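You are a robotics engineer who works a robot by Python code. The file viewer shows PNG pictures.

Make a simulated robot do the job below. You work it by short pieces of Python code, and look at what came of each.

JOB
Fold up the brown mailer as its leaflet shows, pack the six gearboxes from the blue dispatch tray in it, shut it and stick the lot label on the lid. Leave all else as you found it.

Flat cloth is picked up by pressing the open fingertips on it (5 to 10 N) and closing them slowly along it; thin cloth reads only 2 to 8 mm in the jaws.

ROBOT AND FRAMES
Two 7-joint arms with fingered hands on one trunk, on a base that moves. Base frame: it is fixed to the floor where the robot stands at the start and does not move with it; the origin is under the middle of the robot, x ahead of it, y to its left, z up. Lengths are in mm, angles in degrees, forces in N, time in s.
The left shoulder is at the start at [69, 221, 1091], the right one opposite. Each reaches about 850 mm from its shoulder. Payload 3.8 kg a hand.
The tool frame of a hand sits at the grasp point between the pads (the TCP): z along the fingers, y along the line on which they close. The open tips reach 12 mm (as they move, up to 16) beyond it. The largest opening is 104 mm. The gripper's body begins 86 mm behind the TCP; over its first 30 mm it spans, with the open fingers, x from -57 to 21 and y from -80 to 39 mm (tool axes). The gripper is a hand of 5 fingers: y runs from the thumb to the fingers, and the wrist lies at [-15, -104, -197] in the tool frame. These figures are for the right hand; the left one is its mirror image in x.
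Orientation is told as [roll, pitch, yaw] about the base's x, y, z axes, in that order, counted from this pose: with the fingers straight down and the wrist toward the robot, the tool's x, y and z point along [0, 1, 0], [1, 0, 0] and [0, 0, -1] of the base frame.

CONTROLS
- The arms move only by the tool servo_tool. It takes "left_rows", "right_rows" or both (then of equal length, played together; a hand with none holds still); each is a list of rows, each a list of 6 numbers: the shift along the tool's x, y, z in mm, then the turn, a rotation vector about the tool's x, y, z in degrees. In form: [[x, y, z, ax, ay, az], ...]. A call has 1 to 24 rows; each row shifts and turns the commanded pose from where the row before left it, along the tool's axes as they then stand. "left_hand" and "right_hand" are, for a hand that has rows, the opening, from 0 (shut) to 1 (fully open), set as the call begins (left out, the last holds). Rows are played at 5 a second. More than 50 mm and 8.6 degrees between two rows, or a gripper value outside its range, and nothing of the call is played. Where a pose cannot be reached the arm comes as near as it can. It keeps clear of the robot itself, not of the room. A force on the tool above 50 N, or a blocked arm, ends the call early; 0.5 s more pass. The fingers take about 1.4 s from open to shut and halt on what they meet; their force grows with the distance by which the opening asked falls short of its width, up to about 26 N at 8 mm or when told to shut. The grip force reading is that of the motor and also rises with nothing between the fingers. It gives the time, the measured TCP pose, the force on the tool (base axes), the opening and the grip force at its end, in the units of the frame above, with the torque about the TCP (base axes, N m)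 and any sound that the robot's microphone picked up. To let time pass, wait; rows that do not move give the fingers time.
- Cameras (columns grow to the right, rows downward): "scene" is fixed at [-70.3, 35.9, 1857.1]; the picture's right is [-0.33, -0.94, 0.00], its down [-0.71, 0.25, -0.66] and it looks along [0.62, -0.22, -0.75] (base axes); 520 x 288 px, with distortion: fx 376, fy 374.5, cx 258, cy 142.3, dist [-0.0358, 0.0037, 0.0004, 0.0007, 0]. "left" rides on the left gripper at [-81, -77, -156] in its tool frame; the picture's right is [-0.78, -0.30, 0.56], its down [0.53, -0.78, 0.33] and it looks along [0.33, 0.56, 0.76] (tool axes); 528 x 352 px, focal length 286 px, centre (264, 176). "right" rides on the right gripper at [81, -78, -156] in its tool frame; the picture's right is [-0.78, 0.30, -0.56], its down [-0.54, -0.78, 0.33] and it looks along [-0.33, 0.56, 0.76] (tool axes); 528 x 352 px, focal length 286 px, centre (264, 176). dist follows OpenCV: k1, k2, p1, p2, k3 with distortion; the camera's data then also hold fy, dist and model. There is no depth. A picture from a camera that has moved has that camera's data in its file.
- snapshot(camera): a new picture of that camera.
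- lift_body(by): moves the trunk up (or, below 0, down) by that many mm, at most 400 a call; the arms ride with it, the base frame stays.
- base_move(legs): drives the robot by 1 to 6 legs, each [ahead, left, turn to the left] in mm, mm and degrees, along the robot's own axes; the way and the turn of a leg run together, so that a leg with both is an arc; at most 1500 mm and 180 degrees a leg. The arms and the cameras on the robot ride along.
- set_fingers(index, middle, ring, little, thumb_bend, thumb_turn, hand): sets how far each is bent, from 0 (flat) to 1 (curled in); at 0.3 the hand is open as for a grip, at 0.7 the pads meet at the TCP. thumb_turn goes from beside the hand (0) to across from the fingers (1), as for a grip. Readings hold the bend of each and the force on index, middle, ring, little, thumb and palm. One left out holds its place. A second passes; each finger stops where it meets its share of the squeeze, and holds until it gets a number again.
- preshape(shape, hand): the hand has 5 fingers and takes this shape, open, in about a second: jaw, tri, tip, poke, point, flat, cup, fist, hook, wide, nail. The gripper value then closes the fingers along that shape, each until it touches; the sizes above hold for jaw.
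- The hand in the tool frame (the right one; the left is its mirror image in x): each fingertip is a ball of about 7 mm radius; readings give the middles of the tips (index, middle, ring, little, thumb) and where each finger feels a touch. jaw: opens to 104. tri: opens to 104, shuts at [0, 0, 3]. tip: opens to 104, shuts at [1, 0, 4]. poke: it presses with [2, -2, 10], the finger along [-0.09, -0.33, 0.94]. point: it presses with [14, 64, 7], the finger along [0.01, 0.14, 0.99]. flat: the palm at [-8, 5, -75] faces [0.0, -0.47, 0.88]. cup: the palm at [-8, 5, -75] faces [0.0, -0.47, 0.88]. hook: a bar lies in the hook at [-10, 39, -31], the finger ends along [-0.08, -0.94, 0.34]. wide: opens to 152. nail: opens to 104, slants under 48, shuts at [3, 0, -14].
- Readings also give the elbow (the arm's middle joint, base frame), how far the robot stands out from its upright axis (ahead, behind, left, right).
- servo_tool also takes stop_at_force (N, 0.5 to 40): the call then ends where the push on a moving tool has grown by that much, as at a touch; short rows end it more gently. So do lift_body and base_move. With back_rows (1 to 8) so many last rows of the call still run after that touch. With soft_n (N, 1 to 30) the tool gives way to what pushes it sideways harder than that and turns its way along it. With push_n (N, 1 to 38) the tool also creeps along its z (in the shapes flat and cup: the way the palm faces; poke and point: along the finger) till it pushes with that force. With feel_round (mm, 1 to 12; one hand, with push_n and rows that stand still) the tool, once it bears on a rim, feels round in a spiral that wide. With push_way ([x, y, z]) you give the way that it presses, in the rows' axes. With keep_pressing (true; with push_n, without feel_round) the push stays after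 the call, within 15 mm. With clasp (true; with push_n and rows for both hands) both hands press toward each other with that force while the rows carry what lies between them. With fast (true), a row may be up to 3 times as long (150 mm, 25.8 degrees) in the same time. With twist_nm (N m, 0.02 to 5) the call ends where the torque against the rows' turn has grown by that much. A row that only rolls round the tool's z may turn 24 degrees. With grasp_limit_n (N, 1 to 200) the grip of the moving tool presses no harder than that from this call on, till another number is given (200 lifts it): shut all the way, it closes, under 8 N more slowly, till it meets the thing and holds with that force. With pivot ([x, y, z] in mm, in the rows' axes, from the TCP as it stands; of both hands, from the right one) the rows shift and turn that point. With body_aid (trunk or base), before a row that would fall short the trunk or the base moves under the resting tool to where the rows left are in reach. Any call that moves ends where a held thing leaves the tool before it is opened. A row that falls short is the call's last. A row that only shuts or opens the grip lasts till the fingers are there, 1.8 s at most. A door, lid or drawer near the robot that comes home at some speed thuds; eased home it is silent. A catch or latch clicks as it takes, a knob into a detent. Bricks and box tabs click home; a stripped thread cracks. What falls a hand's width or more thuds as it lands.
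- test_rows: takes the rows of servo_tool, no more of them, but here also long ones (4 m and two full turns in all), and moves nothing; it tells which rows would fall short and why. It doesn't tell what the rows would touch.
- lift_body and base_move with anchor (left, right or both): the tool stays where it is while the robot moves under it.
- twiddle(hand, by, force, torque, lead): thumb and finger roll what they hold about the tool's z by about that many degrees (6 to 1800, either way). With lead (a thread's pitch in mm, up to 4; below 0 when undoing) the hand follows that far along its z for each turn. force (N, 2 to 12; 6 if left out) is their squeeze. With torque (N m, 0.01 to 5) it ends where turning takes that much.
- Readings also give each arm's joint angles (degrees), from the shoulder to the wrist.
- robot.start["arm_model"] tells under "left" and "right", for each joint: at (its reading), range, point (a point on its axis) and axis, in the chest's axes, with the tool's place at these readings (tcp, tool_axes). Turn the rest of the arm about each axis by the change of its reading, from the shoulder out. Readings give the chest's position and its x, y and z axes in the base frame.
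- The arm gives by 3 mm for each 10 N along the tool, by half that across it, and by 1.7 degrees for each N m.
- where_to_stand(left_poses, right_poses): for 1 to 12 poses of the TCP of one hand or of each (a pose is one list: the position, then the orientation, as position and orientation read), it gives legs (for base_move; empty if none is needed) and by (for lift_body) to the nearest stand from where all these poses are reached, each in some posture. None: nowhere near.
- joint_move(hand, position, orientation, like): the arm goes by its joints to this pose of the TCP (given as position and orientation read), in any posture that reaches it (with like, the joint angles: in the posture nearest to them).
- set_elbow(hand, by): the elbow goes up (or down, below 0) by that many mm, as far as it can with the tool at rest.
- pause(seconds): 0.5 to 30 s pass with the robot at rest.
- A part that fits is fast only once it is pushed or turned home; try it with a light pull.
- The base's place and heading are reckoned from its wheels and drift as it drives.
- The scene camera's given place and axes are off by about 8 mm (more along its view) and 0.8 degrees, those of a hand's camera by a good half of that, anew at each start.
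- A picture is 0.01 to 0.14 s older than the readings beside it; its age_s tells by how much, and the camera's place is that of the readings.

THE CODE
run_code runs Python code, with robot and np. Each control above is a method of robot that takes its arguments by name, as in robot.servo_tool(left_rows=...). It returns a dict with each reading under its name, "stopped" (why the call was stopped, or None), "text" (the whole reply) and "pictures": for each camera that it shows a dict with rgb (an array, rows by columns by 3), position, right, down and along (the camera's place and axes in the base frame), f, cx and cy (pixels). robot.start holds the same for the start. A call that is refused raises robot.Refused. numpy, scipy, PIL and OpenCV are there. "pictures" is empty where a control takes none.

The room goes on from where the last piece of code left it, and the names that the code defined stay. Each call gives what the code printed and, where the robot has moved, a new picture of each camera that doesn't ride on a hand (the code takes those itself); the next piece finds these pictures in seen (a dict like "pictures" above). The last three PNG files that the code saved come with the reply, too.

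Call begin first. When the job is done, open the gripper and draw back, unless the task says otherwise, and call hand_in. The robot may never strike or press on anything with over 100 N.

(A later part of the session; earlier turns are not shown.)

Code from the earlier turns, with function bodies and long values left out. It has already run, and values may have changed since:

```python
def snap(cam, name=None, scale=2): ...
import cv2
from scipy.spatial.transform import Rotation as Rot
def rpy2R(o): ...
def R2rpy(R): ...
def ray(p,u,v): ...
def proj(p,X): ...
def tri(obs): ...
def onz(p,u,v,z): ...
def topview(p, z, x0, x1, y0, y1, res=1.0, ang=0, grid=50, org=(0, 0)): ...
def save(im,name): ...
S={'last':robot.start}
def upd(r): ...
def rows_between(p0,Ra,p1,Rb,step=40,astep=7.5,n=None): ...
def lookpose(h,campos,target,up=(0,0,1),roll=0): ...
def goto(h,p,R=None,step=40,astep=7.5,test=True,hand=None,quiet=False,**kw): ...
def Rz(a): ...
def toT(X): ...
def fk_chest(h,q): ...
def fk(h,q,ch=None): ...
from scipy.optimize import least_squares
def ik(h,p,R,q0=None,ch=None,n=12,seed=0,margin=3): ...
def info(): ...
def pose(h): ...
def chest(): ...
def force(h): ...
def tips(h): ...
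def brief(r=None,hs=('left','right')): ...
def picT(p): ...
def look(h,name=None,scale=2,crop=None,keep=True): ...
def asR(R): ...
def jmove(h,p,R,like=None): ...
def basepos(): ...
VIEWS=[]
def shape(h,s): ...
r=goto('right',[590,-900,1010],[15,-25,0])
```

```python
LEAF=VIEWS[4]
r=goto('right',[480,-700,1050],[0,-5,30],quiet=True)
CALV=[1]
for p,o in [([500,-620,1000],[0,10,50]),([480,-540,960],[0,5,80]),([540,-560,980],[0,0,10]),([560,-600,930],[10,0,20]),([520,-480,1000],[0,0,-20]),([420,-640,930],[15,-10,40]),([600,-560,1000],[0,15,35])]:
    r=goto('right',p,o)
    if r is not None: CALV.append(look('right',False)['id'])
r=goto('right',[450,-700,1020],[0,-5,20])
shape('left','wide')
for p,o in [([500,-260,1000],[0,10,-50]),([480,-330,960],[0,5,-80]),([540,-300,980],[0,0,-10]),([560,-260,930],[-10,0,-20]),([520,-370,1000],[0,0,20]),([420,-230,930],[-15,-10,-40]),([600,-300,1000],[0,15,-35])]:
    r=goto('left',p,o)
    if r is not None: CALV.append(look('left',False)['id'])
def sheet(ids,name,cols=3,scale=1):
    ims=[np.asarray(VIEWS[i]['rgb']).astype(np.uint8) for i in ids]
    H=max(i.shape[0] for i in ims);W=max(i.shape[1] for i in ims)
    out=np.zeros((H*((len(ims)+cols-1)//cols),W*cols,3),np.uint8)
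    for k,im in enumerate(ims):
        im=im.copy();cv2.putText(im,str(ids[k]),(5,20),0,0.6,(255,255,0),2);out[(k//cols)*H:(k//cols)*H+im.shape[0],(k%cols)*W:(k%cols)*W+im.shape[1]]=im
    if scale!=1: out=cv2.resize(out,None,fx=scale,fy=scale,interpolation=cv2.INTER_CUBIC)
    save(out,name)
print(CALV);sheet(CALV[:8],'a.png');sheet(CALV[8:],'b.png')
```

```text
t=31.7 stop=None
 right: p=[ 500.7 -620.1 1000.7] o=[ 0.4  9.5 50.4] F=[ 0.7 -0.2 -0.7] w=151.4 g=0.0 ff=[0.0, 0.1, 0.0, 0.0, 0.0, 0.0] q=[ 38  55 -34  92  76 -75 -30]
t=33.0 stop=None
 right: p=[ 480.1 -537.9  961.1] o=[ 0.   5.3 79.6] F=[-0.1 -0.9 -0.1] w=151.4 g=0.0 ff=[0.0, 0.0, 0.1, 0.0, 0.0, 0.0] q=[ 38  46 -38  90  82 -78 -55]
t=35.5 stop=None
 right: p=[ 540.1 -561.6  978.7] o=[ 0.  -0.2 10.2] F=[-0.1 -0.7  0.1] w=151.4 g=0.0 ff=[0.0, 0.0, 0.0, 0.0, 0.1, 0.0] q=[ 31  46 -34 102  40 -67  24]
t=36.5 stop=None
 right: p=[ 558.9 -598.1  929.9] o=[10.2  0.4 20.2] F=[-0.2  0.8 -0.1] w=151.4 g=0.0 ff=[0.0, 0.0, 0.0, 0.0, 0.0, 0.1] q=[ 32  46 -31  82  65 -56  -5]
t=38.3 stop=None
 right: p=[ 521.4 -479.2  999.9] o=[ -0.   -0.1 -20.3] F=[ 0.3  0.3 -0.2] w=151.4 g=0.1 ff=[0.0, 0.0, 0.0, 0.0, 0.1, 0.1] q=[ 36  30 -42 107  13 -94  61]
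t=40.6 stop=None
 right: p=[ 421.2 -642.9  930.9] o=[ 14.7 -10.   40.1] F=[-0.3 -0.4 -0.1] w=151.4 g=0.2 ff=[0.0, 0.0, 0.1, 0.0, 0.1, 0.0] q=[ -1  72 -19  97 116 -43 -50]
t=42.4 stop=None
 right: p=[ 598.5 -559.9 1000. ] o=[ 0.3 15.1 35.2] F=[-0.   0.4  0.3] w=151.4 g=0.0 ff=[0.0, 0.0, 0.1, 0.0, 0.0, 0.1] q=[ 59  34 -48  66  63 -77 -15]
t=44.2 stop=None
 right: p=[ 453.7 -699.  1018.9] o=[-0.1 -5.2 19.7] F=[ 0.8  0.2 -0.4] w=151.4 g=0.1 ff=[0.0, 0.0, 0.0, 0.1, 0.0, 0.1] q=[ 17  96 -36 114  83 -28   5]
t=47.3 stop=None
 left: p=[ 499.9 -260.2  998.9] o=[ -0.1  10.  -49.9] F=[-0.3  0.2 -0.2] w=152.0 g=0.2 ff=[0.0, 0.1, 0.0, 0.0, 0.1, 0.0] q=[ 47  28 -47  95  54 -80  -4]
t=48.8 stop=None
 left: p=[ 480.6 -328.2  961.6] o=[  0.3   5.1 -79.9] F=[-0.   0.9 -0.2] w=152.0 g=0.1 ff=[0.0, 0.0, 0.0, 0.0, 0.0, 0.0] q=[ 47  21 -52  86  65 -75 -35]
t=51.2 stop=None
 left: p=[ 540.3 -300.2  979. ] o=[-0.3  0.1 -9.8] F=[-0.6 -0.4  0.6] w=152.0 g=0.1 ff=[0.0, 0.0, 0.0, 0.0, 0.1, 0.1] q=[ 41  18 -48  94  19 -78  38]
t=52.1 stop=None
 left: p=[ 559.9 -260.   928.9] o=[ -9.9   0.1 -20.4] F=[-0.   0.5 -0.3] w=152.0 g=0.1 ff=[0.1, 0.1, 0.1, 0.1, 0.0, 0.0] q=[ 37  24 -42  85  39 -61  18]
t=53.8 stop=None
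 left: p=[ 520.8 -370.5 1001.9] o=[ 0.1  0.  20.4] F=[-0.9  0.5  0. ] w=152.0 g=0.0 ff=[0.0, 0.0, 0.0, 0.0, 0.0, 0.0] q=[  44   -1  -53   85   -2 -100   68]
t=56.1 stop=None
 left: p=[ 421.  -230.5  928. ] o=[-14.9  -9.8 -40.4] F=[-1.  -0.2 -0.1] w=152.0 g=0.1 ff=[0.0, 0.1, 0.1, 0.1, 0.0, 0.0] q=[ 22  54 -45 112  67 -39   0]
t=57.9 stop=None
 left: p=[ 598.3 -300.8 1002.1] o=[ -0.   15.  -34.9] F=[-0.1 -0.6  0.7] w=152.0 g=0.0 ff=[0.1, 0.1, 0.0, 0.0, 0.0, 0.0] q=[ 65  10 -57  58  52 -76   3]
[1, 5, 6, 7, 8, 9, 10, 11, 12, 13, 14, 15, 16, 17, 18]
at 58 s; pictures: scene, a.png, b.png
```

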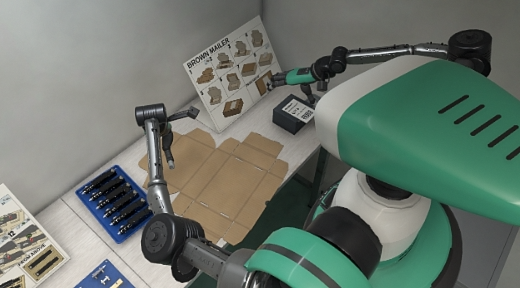

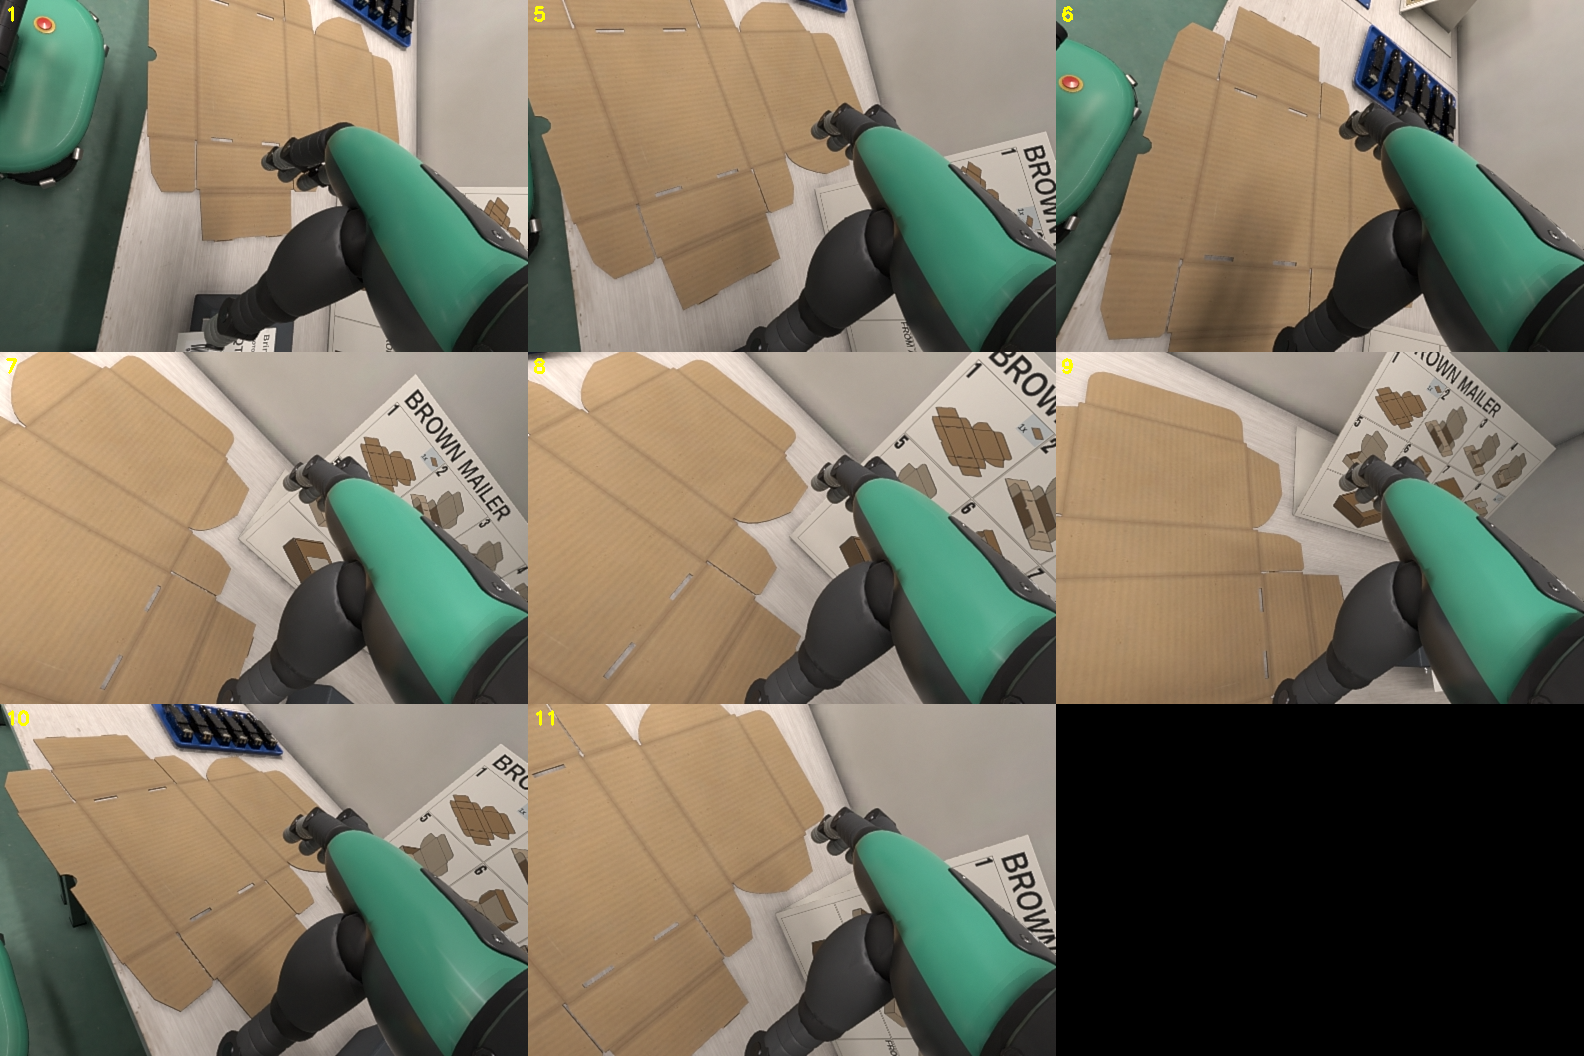

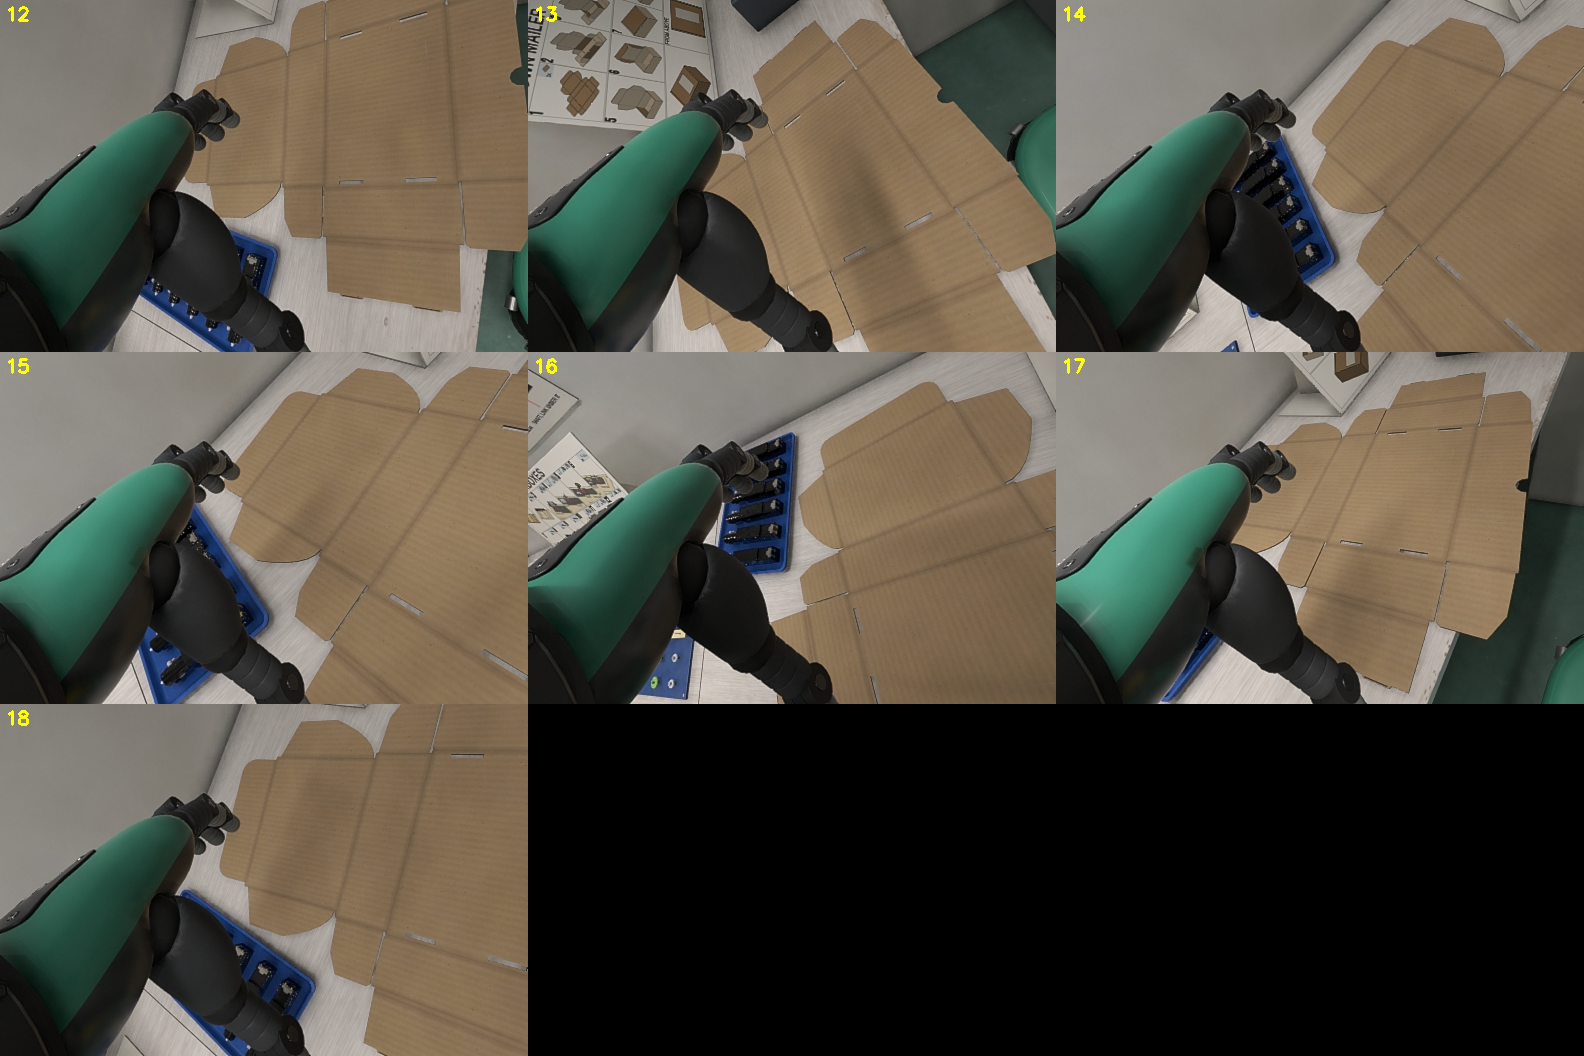

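```python
def handmask(h):
    ids=[i for i in CALV[1:] if VIEWS[i]['cam']==h]
    m=np.zeros((352,528),np.uint8)
    poly=np.array([[270,100],[370,95],[440,165],[528,245],[528,352],[195,352],[195,310],[250,250],[275,200],[250,170]])
    if h=='left':poly[:,0]=527-poly[:,0]
    cv2.fillPoly(m,[poly],255);return m
HM={h:handmask(h) for h in('left','right')}
def mosaic(ids,z,x0,x1,y0,y1,res=0.7,ang=0,org=(0,0),cams=None):
    acc=0;w=0
    for i in ids:
        p=cams(VIEWS[i]) if cams else VIEWS[i]
        im=topview(p,z,x0,x1,y0,y1,res,ang,0,org).astype(float)
        m=dict(p);m['rgb']=np.repeat((255-HM[p['cam']])[...,None],3,2)
        mm=(topview(m,z,x0,x1,y0,y1,res,ang,0,org)>250).astype(float)
        acc=acc+im*mm;w=w+mm
    return (acc/np.maximum(w,1)).astype(np.uint8)
def addgrid(im,x0,x1,y0,y1,res,grid=50,alpha=0.25):
    im=np.ascontiguousarray(im);ov=im.copy()
    for x in np.arange(np.ceil(x0/grid)*grid,x1,grid):
        r=int(round((x1-x)/res)); cv2.line(ov,(0,r),(im.shape[1],r),(0,255,255),1)
        for t in(im,ov):cv2.putText(t,str(int(x)),(2,r-2),0,0.4,(255,0,0),1)
    for y in np.arange(np.ceil(y0/grid)*grid,y1,grid):
        r=int(round((y1-y)/res)); cv2.line(ov,(r,0),(r,im.shape[0]),(0,255,255),1)
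        for t in(im,ov):cv2.putText(t,str(int(y)),(r+2,12),0,0.4,(255,0,0),1)
    return cv2.addWeighted(im,1-alpha,ov,alpha,0)
b=(280,900,-780,-130)
save(addgrid(mosaic(CALV[:8],800,*b),*b,0.7),'a.png');save(addgrid(mosaic(CALV[8:],800,*b),*b,0.7),'b.png')
```

```text
at 58 s; pictures: a.png, b.png
```

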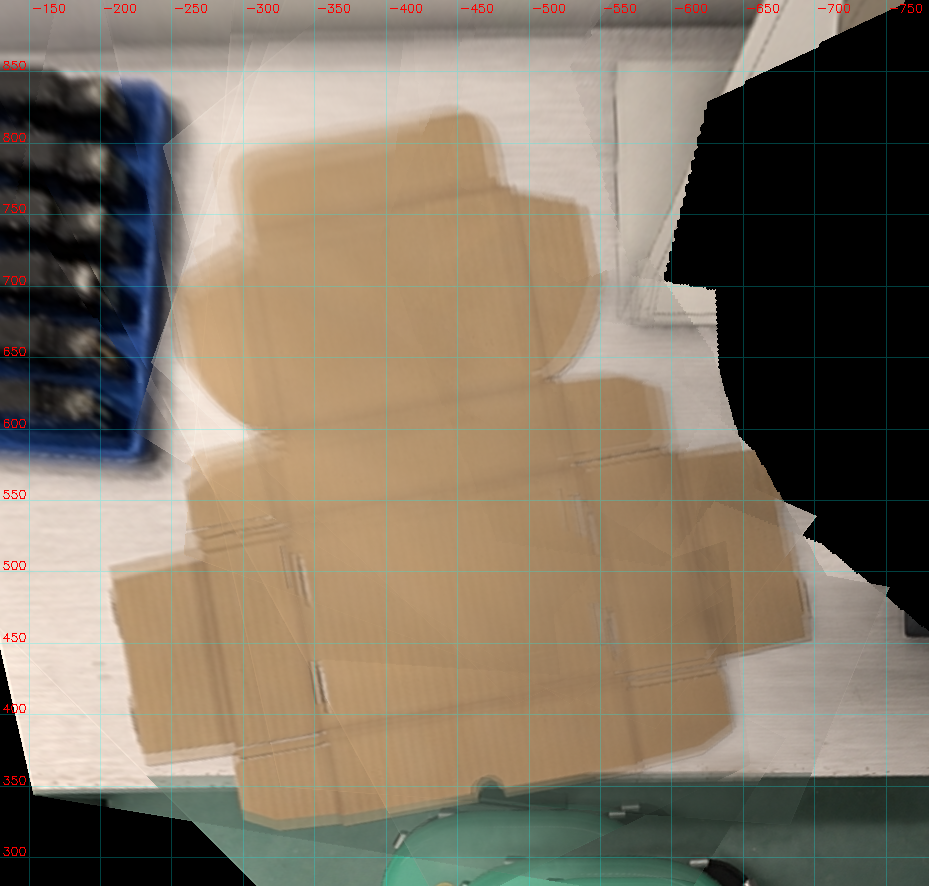

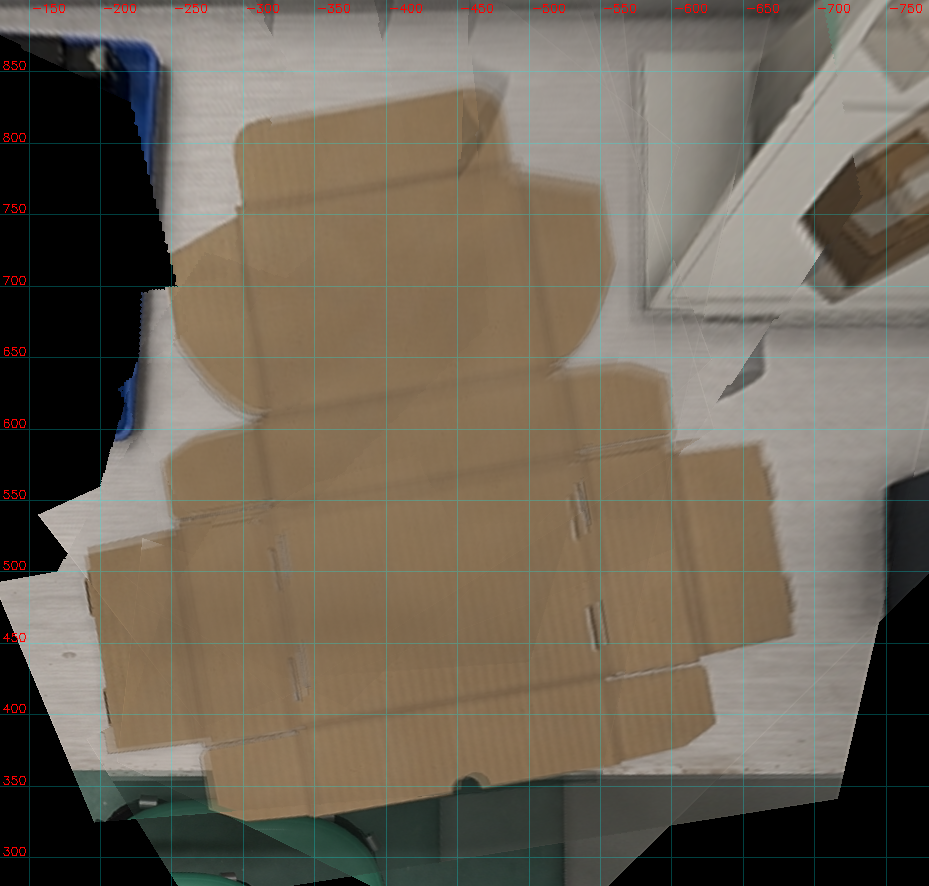

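```python
CORR={h:np.zeros(6) for h in('left','right','scene')}
def cam(p,corr=None):
    corr=corr or CORR;c=corr[p['cam']];q=dict(p)
    M=np.stack([p['right'],p['down'],p['along']],1)
    q['position']=p['position']+M@c[:3];M=M@Rot.from_rotvec(np.radians(c[3:])).as_matrix()
    q['right'],q['down'],q['along']=M[:,0],M[:,1],M[:,2];return q
FE=np.array([[503,-330],[424,-345],[538,-540],[460,-552],[350,-462],[565,-252],[528,-260],[508,-198],[375,-220],[375,-284],[332,-288],[712,-250],[603,-318],[742,-298],[800,-298],[825,-465],[772,-482],[765,-543],[638,-512],[630,-592],[588,-600],[587,-660],[455,-688],[437,-626],[392,-635],[388,-347],[425,-562]],float)
def chan(im):
    im=im.astype(np.float32)+5;return (im[...,0]-im[...,2])/(im[...,0]+im[...,2])
def visible(p,X,r):
    pts=np.array([[X[0]+a,X[1]+b,X[2]] for a in(-r,0,r) for b in(-r,0,r)]);uv=proj(p,pts)
    H,W=np.asarray(p['rgb']).shape[:2]
    if (uv<1).any() or (uv[:,0]>W-2).any() or (uv[:,1]>H-2).any():return False
    return p['cam']=='scene' or not HM[p['cam']][uv[:,1].astype(int),uv[:,0].astype(int)].any()
def match_all(PTS,search,ids):
    obs=[]
    for k,X in enumerate(PTS):
        vs=[i for i in ids if visible(cam(VIEWS[i]),X,17)]
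        if len(vs)<3:continue
        ref=min([i for i in vs if VIEWS[i]['cam']!='scene'],key=lambda i:np.linalg.norm(VIEWS[i]['position']-X)/abs(((X-VIEWS[i]['position'])/np.linalg.norm(X-VIEWS[i]['position']))[2])**3)
        r=17;res=.5
        T=chan(topview(cam(VIEWS[ref]),X[2],X[0]-r,X[0]+r,X[1]-r,X[1]+r,res,0,0))
        for i in vs:
            p=cam(VIEWS[i]);R_=r+search
            I=chan(topview(p,X[2],X[0]-R_,X[0]+R_,X[1]-R_,X[1]+R_,res,0,0))
            m=cv2.matchTemplate(I,T,cv2.TM_CCOEFF_NORMED);_,mx,_,loc=cv2.minMaxLoc(m)
            if mx<0.6:continue
            Y=np.array([X[0]+search-loc[1]*res,X[1]+search-loc[0]*res,X[2]])
            obs.append((k,i,proj(p,Y)[0],mx))
    return obs
def ba(PTS,obs,cams=('left','right')):
    ids=sorted({o[1] for o in obs});n=len(PTS);nc=len(cams)
    by={i:[o for o in obs if o[1]==i] for i in ids}
    def f(x):
        corr={h:x[6*j:6*j+6] for j,h in enumerate(cams)};P=x[6*nc:6*nc+3*n].reshape(n,3);D=x[6*nc+3*n:].reshape(-1,6);res=[]
        for j,i in enumerate(ids):
            h=VIEWS[i]['cam'];p=cam(VIEWS[i],{h:corr[h]+(D[j] if h!='scene' else 0)})
            res.append(((proj(p,P[[o[0] for o in by[i]]])-np.array([o[2] for o in by[i]]))/0.6).ravel())
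        for h in cams:res.append(corr[h]/np.array([5,5,7,.6,.6,.6])/(2 if h=='scene' else 1))
        res.append((D/np.array([.7,.7,.7,.15,.15,.15])).ravel());res.append((P[:,2]-P[:,2].mean())/3);res.append((P[:,:2]-PTS[:,:2]).ravel()/50)
        return np.concatenate(res)
    x0=np.r_[np.concatenate([CORR[h] for h in cams]),PTS.ravel(),np.zeros(6*len(ids))]
    s=least_squares(f,x0,loss='soft_l1',f_scale=1.5,max_nfev=25)
    for j,h in enumerate(cams):CORR[h]=s.x[6*j:6*j+6]
    e=s.fun[:2*len(obs)]*.6;print('n',len(obs),'med px',np.median(np.abs(e)),'rms',np.sqrt((e**2).mean()));
    return s.x[6*nc:6*nc+3*n].reshape(n,3)
PTS=np.c_[FE,np.full(len(FE),812.)]
obs=match_all(PTS,16,CALV);PTS=ba(PTS,obs);print({k:v.round(2).tolist() for k,v in CORR.items()});print(PTS[:,2])
```

```text
n 108 med px 0.30013488946923417 rms 2.3528635994098046
{'left': [-4.65, -1.57, -11.55, -0.46, -0.36, 0.37], 'right': [12.38, -11.03, -8.82, -0.99, 0.06, -0.04], 'scene': [0.0, 0.0, 0.0, 0.0, 0.0, 0.0]}
[801.3 821.  800.6 802.8 827.4 806.2 805.  808.1 808.1 805.3 808.1 808.1 796.9 830.6 807.8 805.5 803.7 808.4 802.  804.6 803.3 808.1 807.9 807.7 808.4 805.7
 804.7]
at 58 s; pictures: none, as the robot has not moved
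```

```python
obs=match_all(PTS,6,CALV);PTS=ba(PTS,obs);print({k:v.round(2).tolist() for k,v in CORR.items()});print(PTS)
ZB=float(np.median(PTS[:,2]));print(ZB)
b=(280,900,-780,-130)
save(addgrid(mosaic(CALV,ZB,*b,res=0.5,cams=cam),*b,0.5),'a.png')
```

```text
n 124 med px 0.28261992089332466 rms 0.7075737955955574
{'left': [2.23, 3.31, 3.32, -0.56, -0.49, 0.28], 'right': [4.92, -1.66, 4.04, -0.23, 0.23, 0.1], 'scene': [0.0, 0.0, 0.0, 0.0, 0.0, 0.0]}
[[ 504.3 -330.   779.6]
 [ 430.7 -347.4  784.4]
 [ 549.8 -539.7  780.7]
 [ 463.9 -554.2  783. ]
 [ 351.8 -467.3  813.2]
 [ 565.  -236.8  782.1]
 [ 530.1 -254.1  783.5]
 [ 509.4 -193.8  786. ]
 [ 380.  -223.7  786. ]
 [ 379.9 -282.6  783.9]
 [ 332.  -288.   784.7]
 [ 712.  -250.   784.7]
 [ 606.6 -307.5  779.7]
 [ 740.1 -310.1  821.4]
 [ 809.4 -291.2  789.4]
 [ 839.8 -463.4  783.5]
 [ 784.3 -482.2  782.6]
 [ 773.8 -537.3  786.2]
 [ 652.9 -515.9  780.1]
 [ 643.2 -602.1  781.6]
 [ 598.8 -607.7  782.5]
 [ 587.  -660.   784.7]
 [ 464.5 -694.4  786.2]
 [ 445.  -628.4  785.9]
 [ 403.7 -631.   784.4]
 [ 394.2 -351.4  781.2]
 [ 432.8 -555.9  783.4]]
783.8707471475692
at 58 s; pictures: a.png
```

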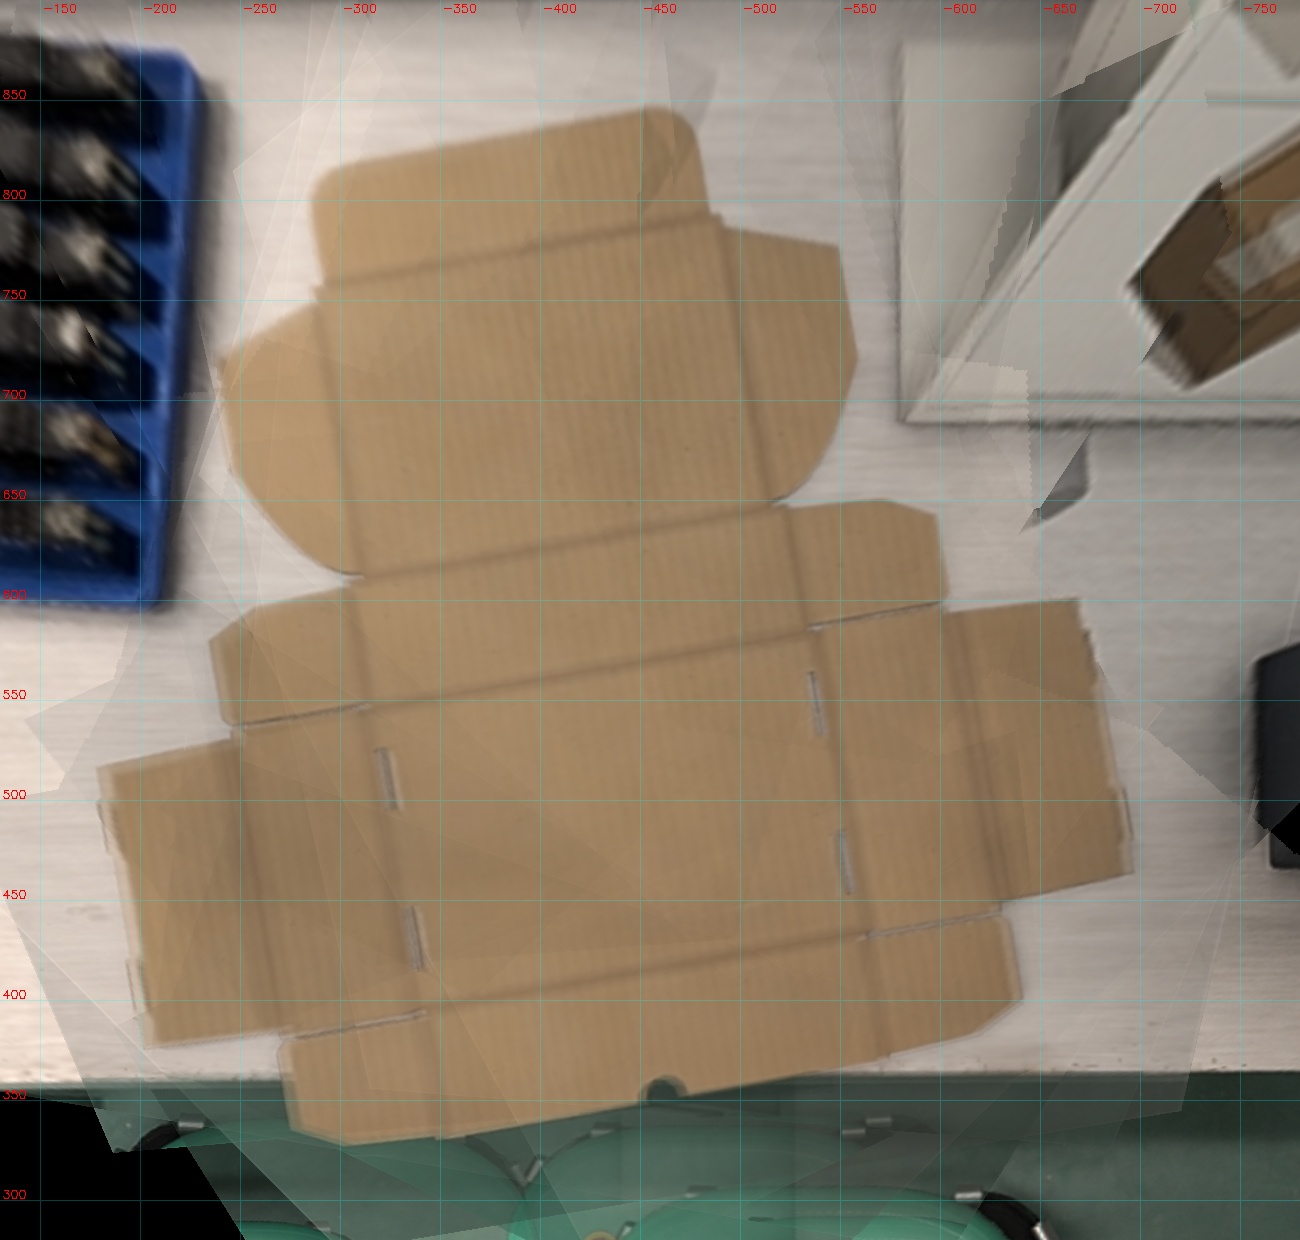

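```python
r=goto('left',[450,-120,900],[0,0,-20])
shape('left','poke');print(S['last']['left_fingertips'],S['last']['left_bend'])
r=goto('left',[450,-120,815],[0,0,-20])
def touch(h,d,dist=40,f=2,step=2.0):
    p,R=pose(h);d=np.array(d,float);d/=np.linalg.norm(d);n=int(np.ceil(dist/step))
    for i in range(0,n,24):
        rows=[list(map(float,R.T@d*step))+[0,0,0]]*min(24,n-i)
        r=upd(robot.servo_tool(**{h+'_rows':rows},stop_at_force=f))
        if r['stopped']:break
    brief(r,(h,));return r
r=touch('left',[0,0,-1],40);print(tips('left'));print(r['text'])
vl=look('left')
```

```text
t=59.7 stop=None
 left: p=[ 449.9 -118.8  898.2] o=[  0.   -0.5 -20. ] F=[-0.2  0.7 -0.1] w=152.0 g=0.1 ff=[0.1, 0.0, 0.1, 0.0, 0.0, 0.0] q=[ 24  60 -49 112  37 -48  31]
[[-2.6, 3.6, 3.1], [9.2, -2.7, -44.4], [24.9, -7.0, -49.4], [38.0, -7.9, -56.1], [-10.1, -0.7, -37.5]] [0.69, 0.91, 0.91, 0.93, 1.0, 0.95]
t=62.6 stop=None
 left: p=[ 448.9 -119.1  814.2] o=[  0.2   0.3 -20. ] F=[-0.   0.4  0.7] w=0.3 g=0.1 ff=[0.1, 0.1, 0.0, 0.1, 0.0, 0.0] q=[ 22  53 -54 100  30 -40  31]
t=65.9 stop=stopped in row 14 (left hand): the force on the tool changed by as much as was asked; the commanded pose now lies on the row's line, as far along as the tool got
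 left: p=[ 450.3 -119.9  791.5] o=[  0.2   0.2 -20. ] F=[-0.8 -0.4  0. ] w=0.3 g=0.1 ff=[1.1, 0.0, 0.1, 0.0, 0.0, 0.0] q=[ 21  50 -54  95  29 -37  30]
[[ 448.9 -122.9  788.9]
 [ 449.9 -110.7  839. ]
 [ 452.   -94.   846.6]
 [ 454.4  -82.5  852.7]
 [ 445.3 -124.6  832.1]]
time_s: 65.9
left_position: [446.1, 134.6, 791.5]
left_orientation: [0.2, 0.2, 11.7]
left_force: [-0.5, -0.8, 0.0]
left_torque: [0.0, 0.01, 0.02]
left_width: 0.3
left_gripper_force: 0.1
left_shape: poke
left_bend: [0.71, 0.93, 0.95, 0.96, 1.0, 1.0]
left_finger forces: [1.1, 0.0, 0.1, 0.0, 0.0, 0.0]
left_fingertips: [[-3.3, -0.3, 2.6], [8.7, -3.7, -47.5], [25.1, -7.4, -55.0], [36.8, -9.1, -61.0], [-6.0, -3.2, -40.6]]
left_touch: [[-5.3, 3.5, 10.8], -, -, -, -]
left_joint angles: [21.2, 50.1, -54.5, 95.3, 29.3, -36.8, 29.7]
left_elbow: [38.2, 140.4, 1118.2]
right_position: [751.1, -357.6, 1019.4]
right_orientation: [-0.1, -5.2, 51.4]
right_force: [-2.3, 0.3, 0.1]
right_torque: [-0.02, 0.0, -0.02]
right_width: 151.4
right_gripper_force: 0.1
right_shape: wide
right_bend: [0.14, 0.16, 0.13, 0.0, 0.0, 1.0]
right_finger forces: [0.0, 0.0, 0.1, 0.0, 0.0, 0.1]
right_fingertips: [[5.6, 81.4, -14.1], [-11.5, 82.4, -12.7], [-27.3, 83.5, -17.0], [-45.9, 77.9, -38.0], [-0.6, -84.3, -15.0]]
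right_joint angles: [17.0, 95.7, -35.7, 113.7, 83.5, -27.6, 4.9]
right_elbow: [483.0, -695.2, 1323.8]
left joints allow a turn about the tool's z of: [20.0, -190.0]
trunk travel left (down, up): [-374.0, 82.0]
robot x, y, heading: [177.8, -275.0, 31.9]
stands out: [538.0, 384.0, 508.0, 578.0]
chest position: [157.9, -288.6, 1302.4]
chest axes: [[0.8476, 0.5302, -0.0192], [-0.5303, 0.8478, 0.0001], [0.0163, 0.0101, 0.9998]]
stopped in row 14 (left hand): the force on the tool changed by as much as was asked; the commanded pose now lies on the row's line, as far along as the tool got
view 19 left
at 66 s; pictures: scene, left.png
```

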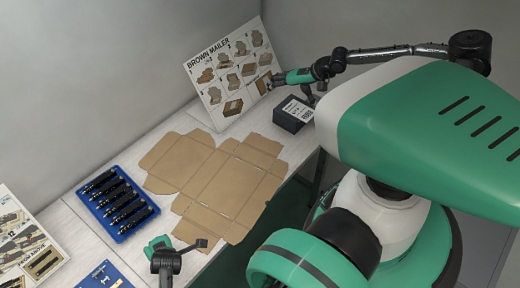

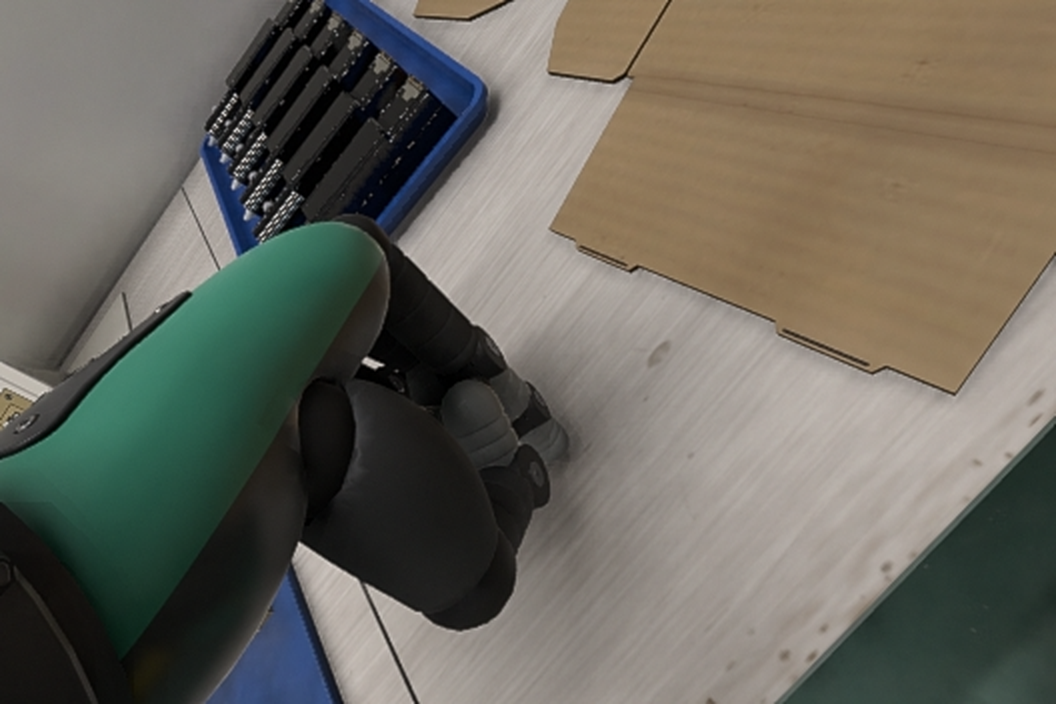

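```python
ZT=780.7
r=goto('left',[450,-120,900],[0,0,-20],quiet=True)
sc=look('scene',False)
PTS[:,2]=np.clip(PTS[:,2],781,787);PTS[4]=[356,-462,783];PTS[13]=[755,-290,784]
obs=match_all(PTS,5,CALV+[19])
obs=[o for o in obs if o[0]!=4 and o[3]>0.7]
PTS=ba(PTS,obs);print({k:v.round(2).tolist() for k,v in CORR.items()});print(PTS)
obs_s=[o for o in match_all(PTS,22,CALV+[sc['id']]) if o[1]==sc['id']]
def fs(x): return np.r_[((proj(cam(sc,{'scene':x}),PTS[[o[0] for o in obs_s]])-np.array([o[2] for o in obs_s]))/.5).ravel(),x/np.array([10,10,15,1,1,1])]
s=least_squares(fs,np.zeros(6),loss='soft_l1');CORR['scene']=s.x;print(len(obs_s),s.x,np.median(np.abs(s.fun[:-6]))*.5)
b=(-170,400,-290,290)
save(addgrid(mosaic(CALV,783,*b,res=0.45,cams=cam,ang=9.7,org=(490,-437)),*b,0.45,grid=20,alpha=0.15),'a.png')
```

```text
n 144 med px 0.10073962954145799 rms 0.2594509242959928
{'left': [0.45, 3.17, 4.68, -0.57, -0.27, 0.17], 'right': [3.94, -0.21, 3.55, 0.09, 0.39, 0.18], 'scene': [0.0, 0.0, 0.0, 0.0, 0.0, 0.0]}
[[ 505.1 -329.2  780. ]
 [ 432.9 -349.4  781.1]
 [ 550.3 -540.1  779.8]
 [ 464.3 -554.4  779.8]
 [ 356.  -462.   781.2]
 [ 565.5 -236.9  780.1]
 [ 530.6 -253.1  780.7]
 [ 509.2 -192.4  783.5]
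 [ 380.  -223.7  781.2]
 [ 380.8 -283.7  781.8]
 [ 332.  -288.   781.2]
 [ 712.  -250.   781.2]
 [ 607.1 -307.6  779.9]
 [ 758.2 -289.   781.2]
 [ 813.7 -289.8  783.7]
 [ 840.9 -463.5  781.2]
 [ 785.  -482.4  781.1]
 [ 778.4 -537.8  781.7]
 [ 654.3 -514.8  780.3]
 [ 644.3 -601.   781.5]
 [ 599.3 -608.   781. ]
 [ 587.  -660.   781.2]
 [ 465.  -694.7  783.3]
 [ 445.2 -628.3  782.7]
 [ 402.9 -629.9  782.1]
 [ 395.5 -353.2  780.2]
 [ 431.8 -554.5  780.8]]
27 [-5.7 -7.7 -9.5 -0.7 -0.2 -1. ] 0.18843108433971167
at 67 s; pictures: scene, a.png
```

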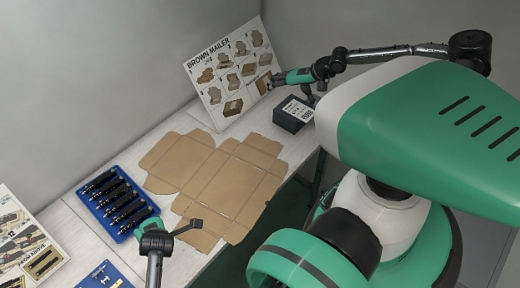

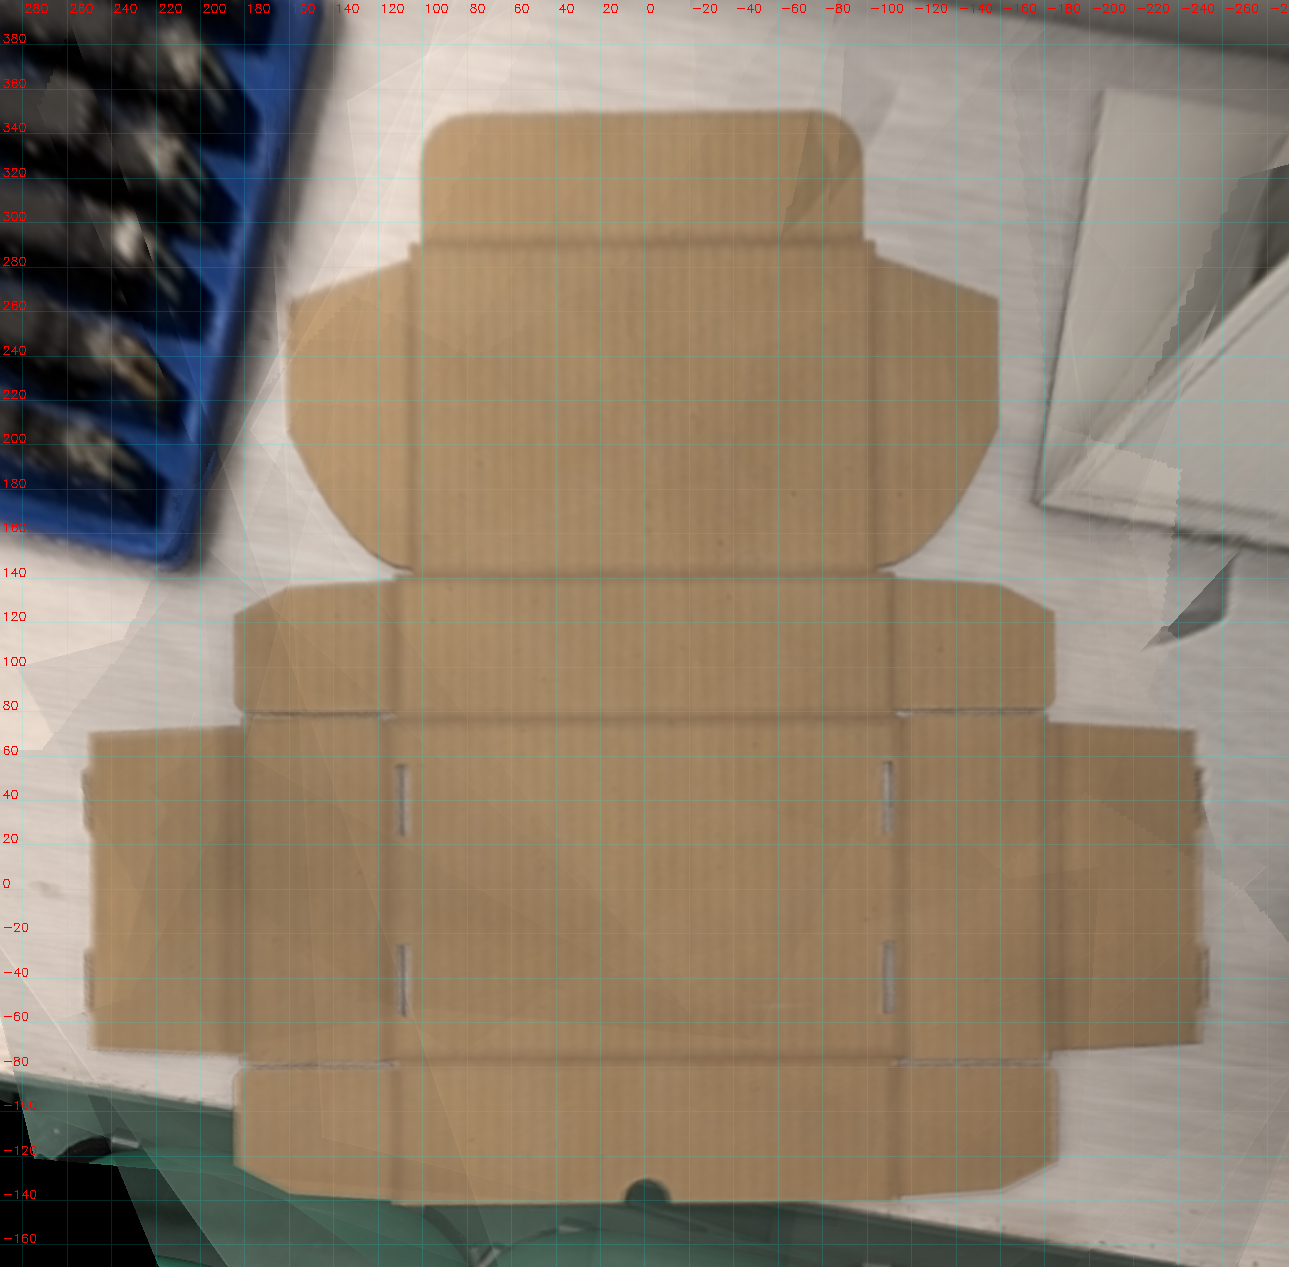

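```python
r=goto('right',[520,-560,960],[0,0,0])
shape('left','wide')
r=goto('left',[450,-290,930],[-20,-35,-95])
ids=[]
for s_ in ['jaw','poke','point','flat','hook','nail']:
    shape('right',s_);upd(robot.pause(seconds=0.6));ids.append(look('left',False)['id']);print(s_,S['last']['right_fingertips'],S['last']['right_bend'])
sheet(ids,'a.png',3,1)
```

```text
t=68.7 stop=None
 right: p=[ 520.1 -561.1  961.2] o=[-0.2  0.  -0.1] F=[ 0.6  0.4 -1.4] w=151.4 g=0.1 ff=[0.0, 0.1, 0.1, 0.0, 0.0, 0.0] q=[ 31  50 -40 107  32 -68  42]
t=72.7 stop=None
 left: p=[ 449.5 -290.3  930.1] o=[-20.3 -35.1 -94.9] F=[0.3 0.1 0. ] w=151.4 g=0.0 ff=[0.0, 0.1, 0.0, 0.0, 0.0, 0.0] q=[ 48  18 -50  43 120 -90 -89]
jaw [[6.0, 58.8, 2.7], [-11.4, 59.1, 4.2], [-28.6, 59.7, 0.0], [-43.3, 57.4, -19.1], [-0.8, -58.5, 2.8]] [0.3, 0.3, 0.3, 0.31, 0.35, 0.97]
poke [[2.0, 1.0, 2.8], [-9.7, -3.6, -45.9], [-24.5, -6.2, -55.2], [-36.6, -8.5, -60.8], [5.9, -2.5, -40.3]] [0.71, 0.93, 0.95, 0.96, 1.0, 1.0]
point [[13.8, 62.7, 0.1], [-9.1, -7.1, -57.5], [-25.1, -9.6, -62.6], [-37.3, -9.8, -66.8], [18.0, 31.3, -27.3]] [0.29, 1.0, 1.0, 1.0, 0.98, 0.87]
flat [[12.3, 96.2, -23.9], [-11.4, 105.9, -18.7], [-31.3, 95.3, -19.8], [-54.3, 76.1, -35.3], [42.6, 55.1, -46.5]] [0.0, 0.0, 0.01, 0.0, 0.32, 0.0]
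hook [[8.9, 32.4, -16.2], [-10.3, 36.9, -10.0], [-29.3, 30.7, -15.0], [-46.4, 21.1, -29.3], [48.7, 48.6, -41.0]] [0.59, 0.52, 0.58, 0.67, 0.76, 0.13]
nail [[0.2, 57.7, 1.6], [-8.8, -4.2, -46.7], [-25.2, -7.9, -55.3], [-36.1, -8.5, -60.8], [0.4, -58.8, 1.4]] [0.31, 0.93, 0.95, 0.96, 0.35, 0.97]
at 85 s; pictures: scene, a.png
```

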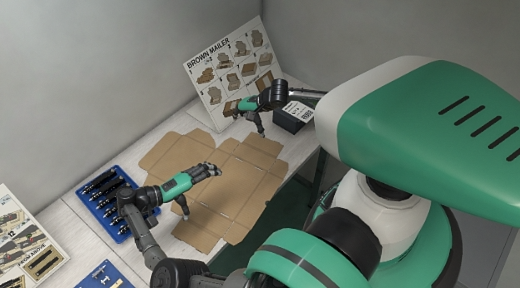

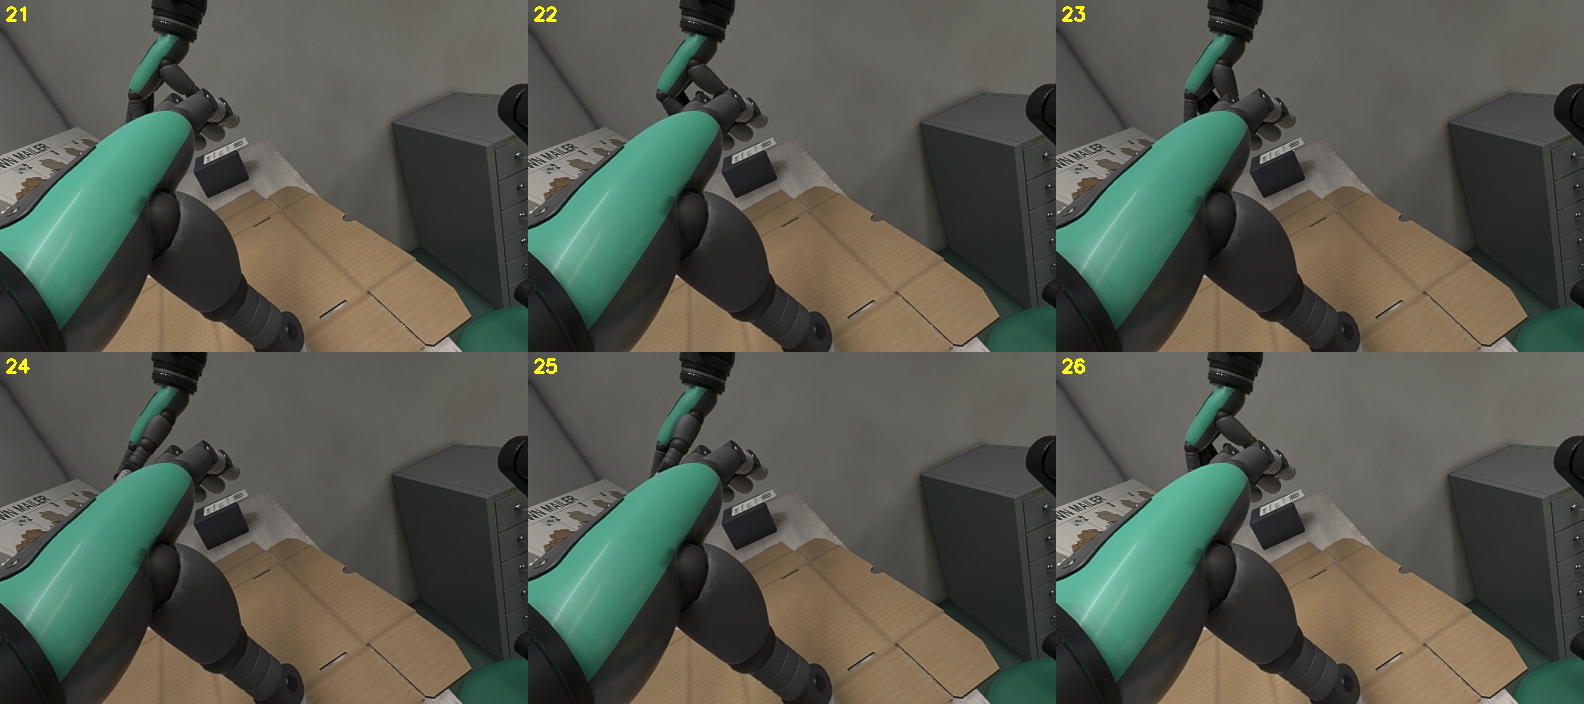

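```python
r=goto('left',[500,-290,1000],[-20,-35,-95])
v=look('left',False);o,d=ray(cam(v),385,140);X=o+d*(-575-o[1])/d[1];print(o,X)
r=goto('right',X+np.array([0,0,-55]),[0,0,0])
def planeview(p,O,a,b,a0,a1,b0,b1,res=0.5,grid=20):
    # image right = +a, image down = +b
    A,B=np.meshgrid(np.arange(a0,a1,res),np.arange(b0,b1,res))
    P=np.array(O)+A.reshape(-1,1)*np.array(a)+B.reshape(-1,1)*np.array(b)
    uv=proj(cam(p),P).reshape(A.shape+(2,)).astype(np.float32)
    im=np.ascontiguousarray(cv2.remap(np.asarray(p['rgb']).astype(np.uint8),uv[...,0],uv[...,1],cv2.INTER_CUBIC));ov=im.copy()
    if grid:
        for x in np.arange(np.ceil(a0/grid)*grid,a1,grid):
            r=int(round((x-a0)/res));cv2.line(ov,(r,0),(r,im.shape[0]),(0,255,255),1)
            for t in(im,ov):cv2.putText(t,str(int(x)),(r+2,12),0,0.35,(255,255,0),1)
        for x in np.arange(np.ceil(b0/grid)*grid,b1,grid):
            r=int(round((x-b0)/res));cv2.line(ov,(0,r),(im.shape[1],r),(0,255,255),1)
            for t in(im,ov):cv2.putText(t,str(int(x)),(2,r-2),0,0.35,(255,255,0),1)
    return cv2.addWeighted(im,.8,ov,.2,0)
def gam(im,g=0.6): return (255*(np.asarray(im)/255.)**g).astype(np.uint8)
outs=[];HV={}
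for s_ in ['jaw','poke','point','flat','nail','nail0']:
    if s_=='nail0': upd(robot.servo_tool(right_rows=[[0]*6],right_hand=0.25))
    else: shape('right',s_)
    upd(robot.pause(seconds=0.6));v=look('left',False);p,R=pose('right');HV[s_]=(v,p,R,S['last']['right_fingertips'])
    outs.append(gam(planeview(v,p+R[:,0]*6,-R[:,1],R[:,2],-120,110,-190,30,res=0.45)))
print(S['last']['right_fingertips'],S['last']['right_width'])
save(np.vstack([np.hstack(outs[:3]),np.hstack(outs[3:])]),'a.png')
```

```text
t=88.4 stop=None
 left: p=[ 500.7 -289.7  999.4] o=[-20.2 -35.  -94.8] F=[-0.1 -0.  -0.6] w=151.4 g=0.1 ff=[0.0, 0.0, 0.0, 0.0, 0.0, 0.0] q=[ 61  11 -49  28 119 -98 -87]
[ 492.9 -126.1 1091.9] [ 264.1 -575.   881.2]
t=91.6 stop=None
 right: p=[ 263.6 -572.7  827.6] o=[ 0.2 -0.2 -0.1] F=[-0.4  0.1 -0.6] w=90.3 g=0.0 ff=[0.0, 0.0, 0.0, 0.2, 0.1, 0.0] q=[-17  74 -43 131 -12 -51  87]
[[1.8, 20.5, -13.9], [-8.9, -3.8, -47.3], [-24.5, -7.2, -55.5], [-36.2, -7.6, -61.4], [1.9, -21.0, -15.0]] 25.4
at 106 s; pictures: scene, a.png
```

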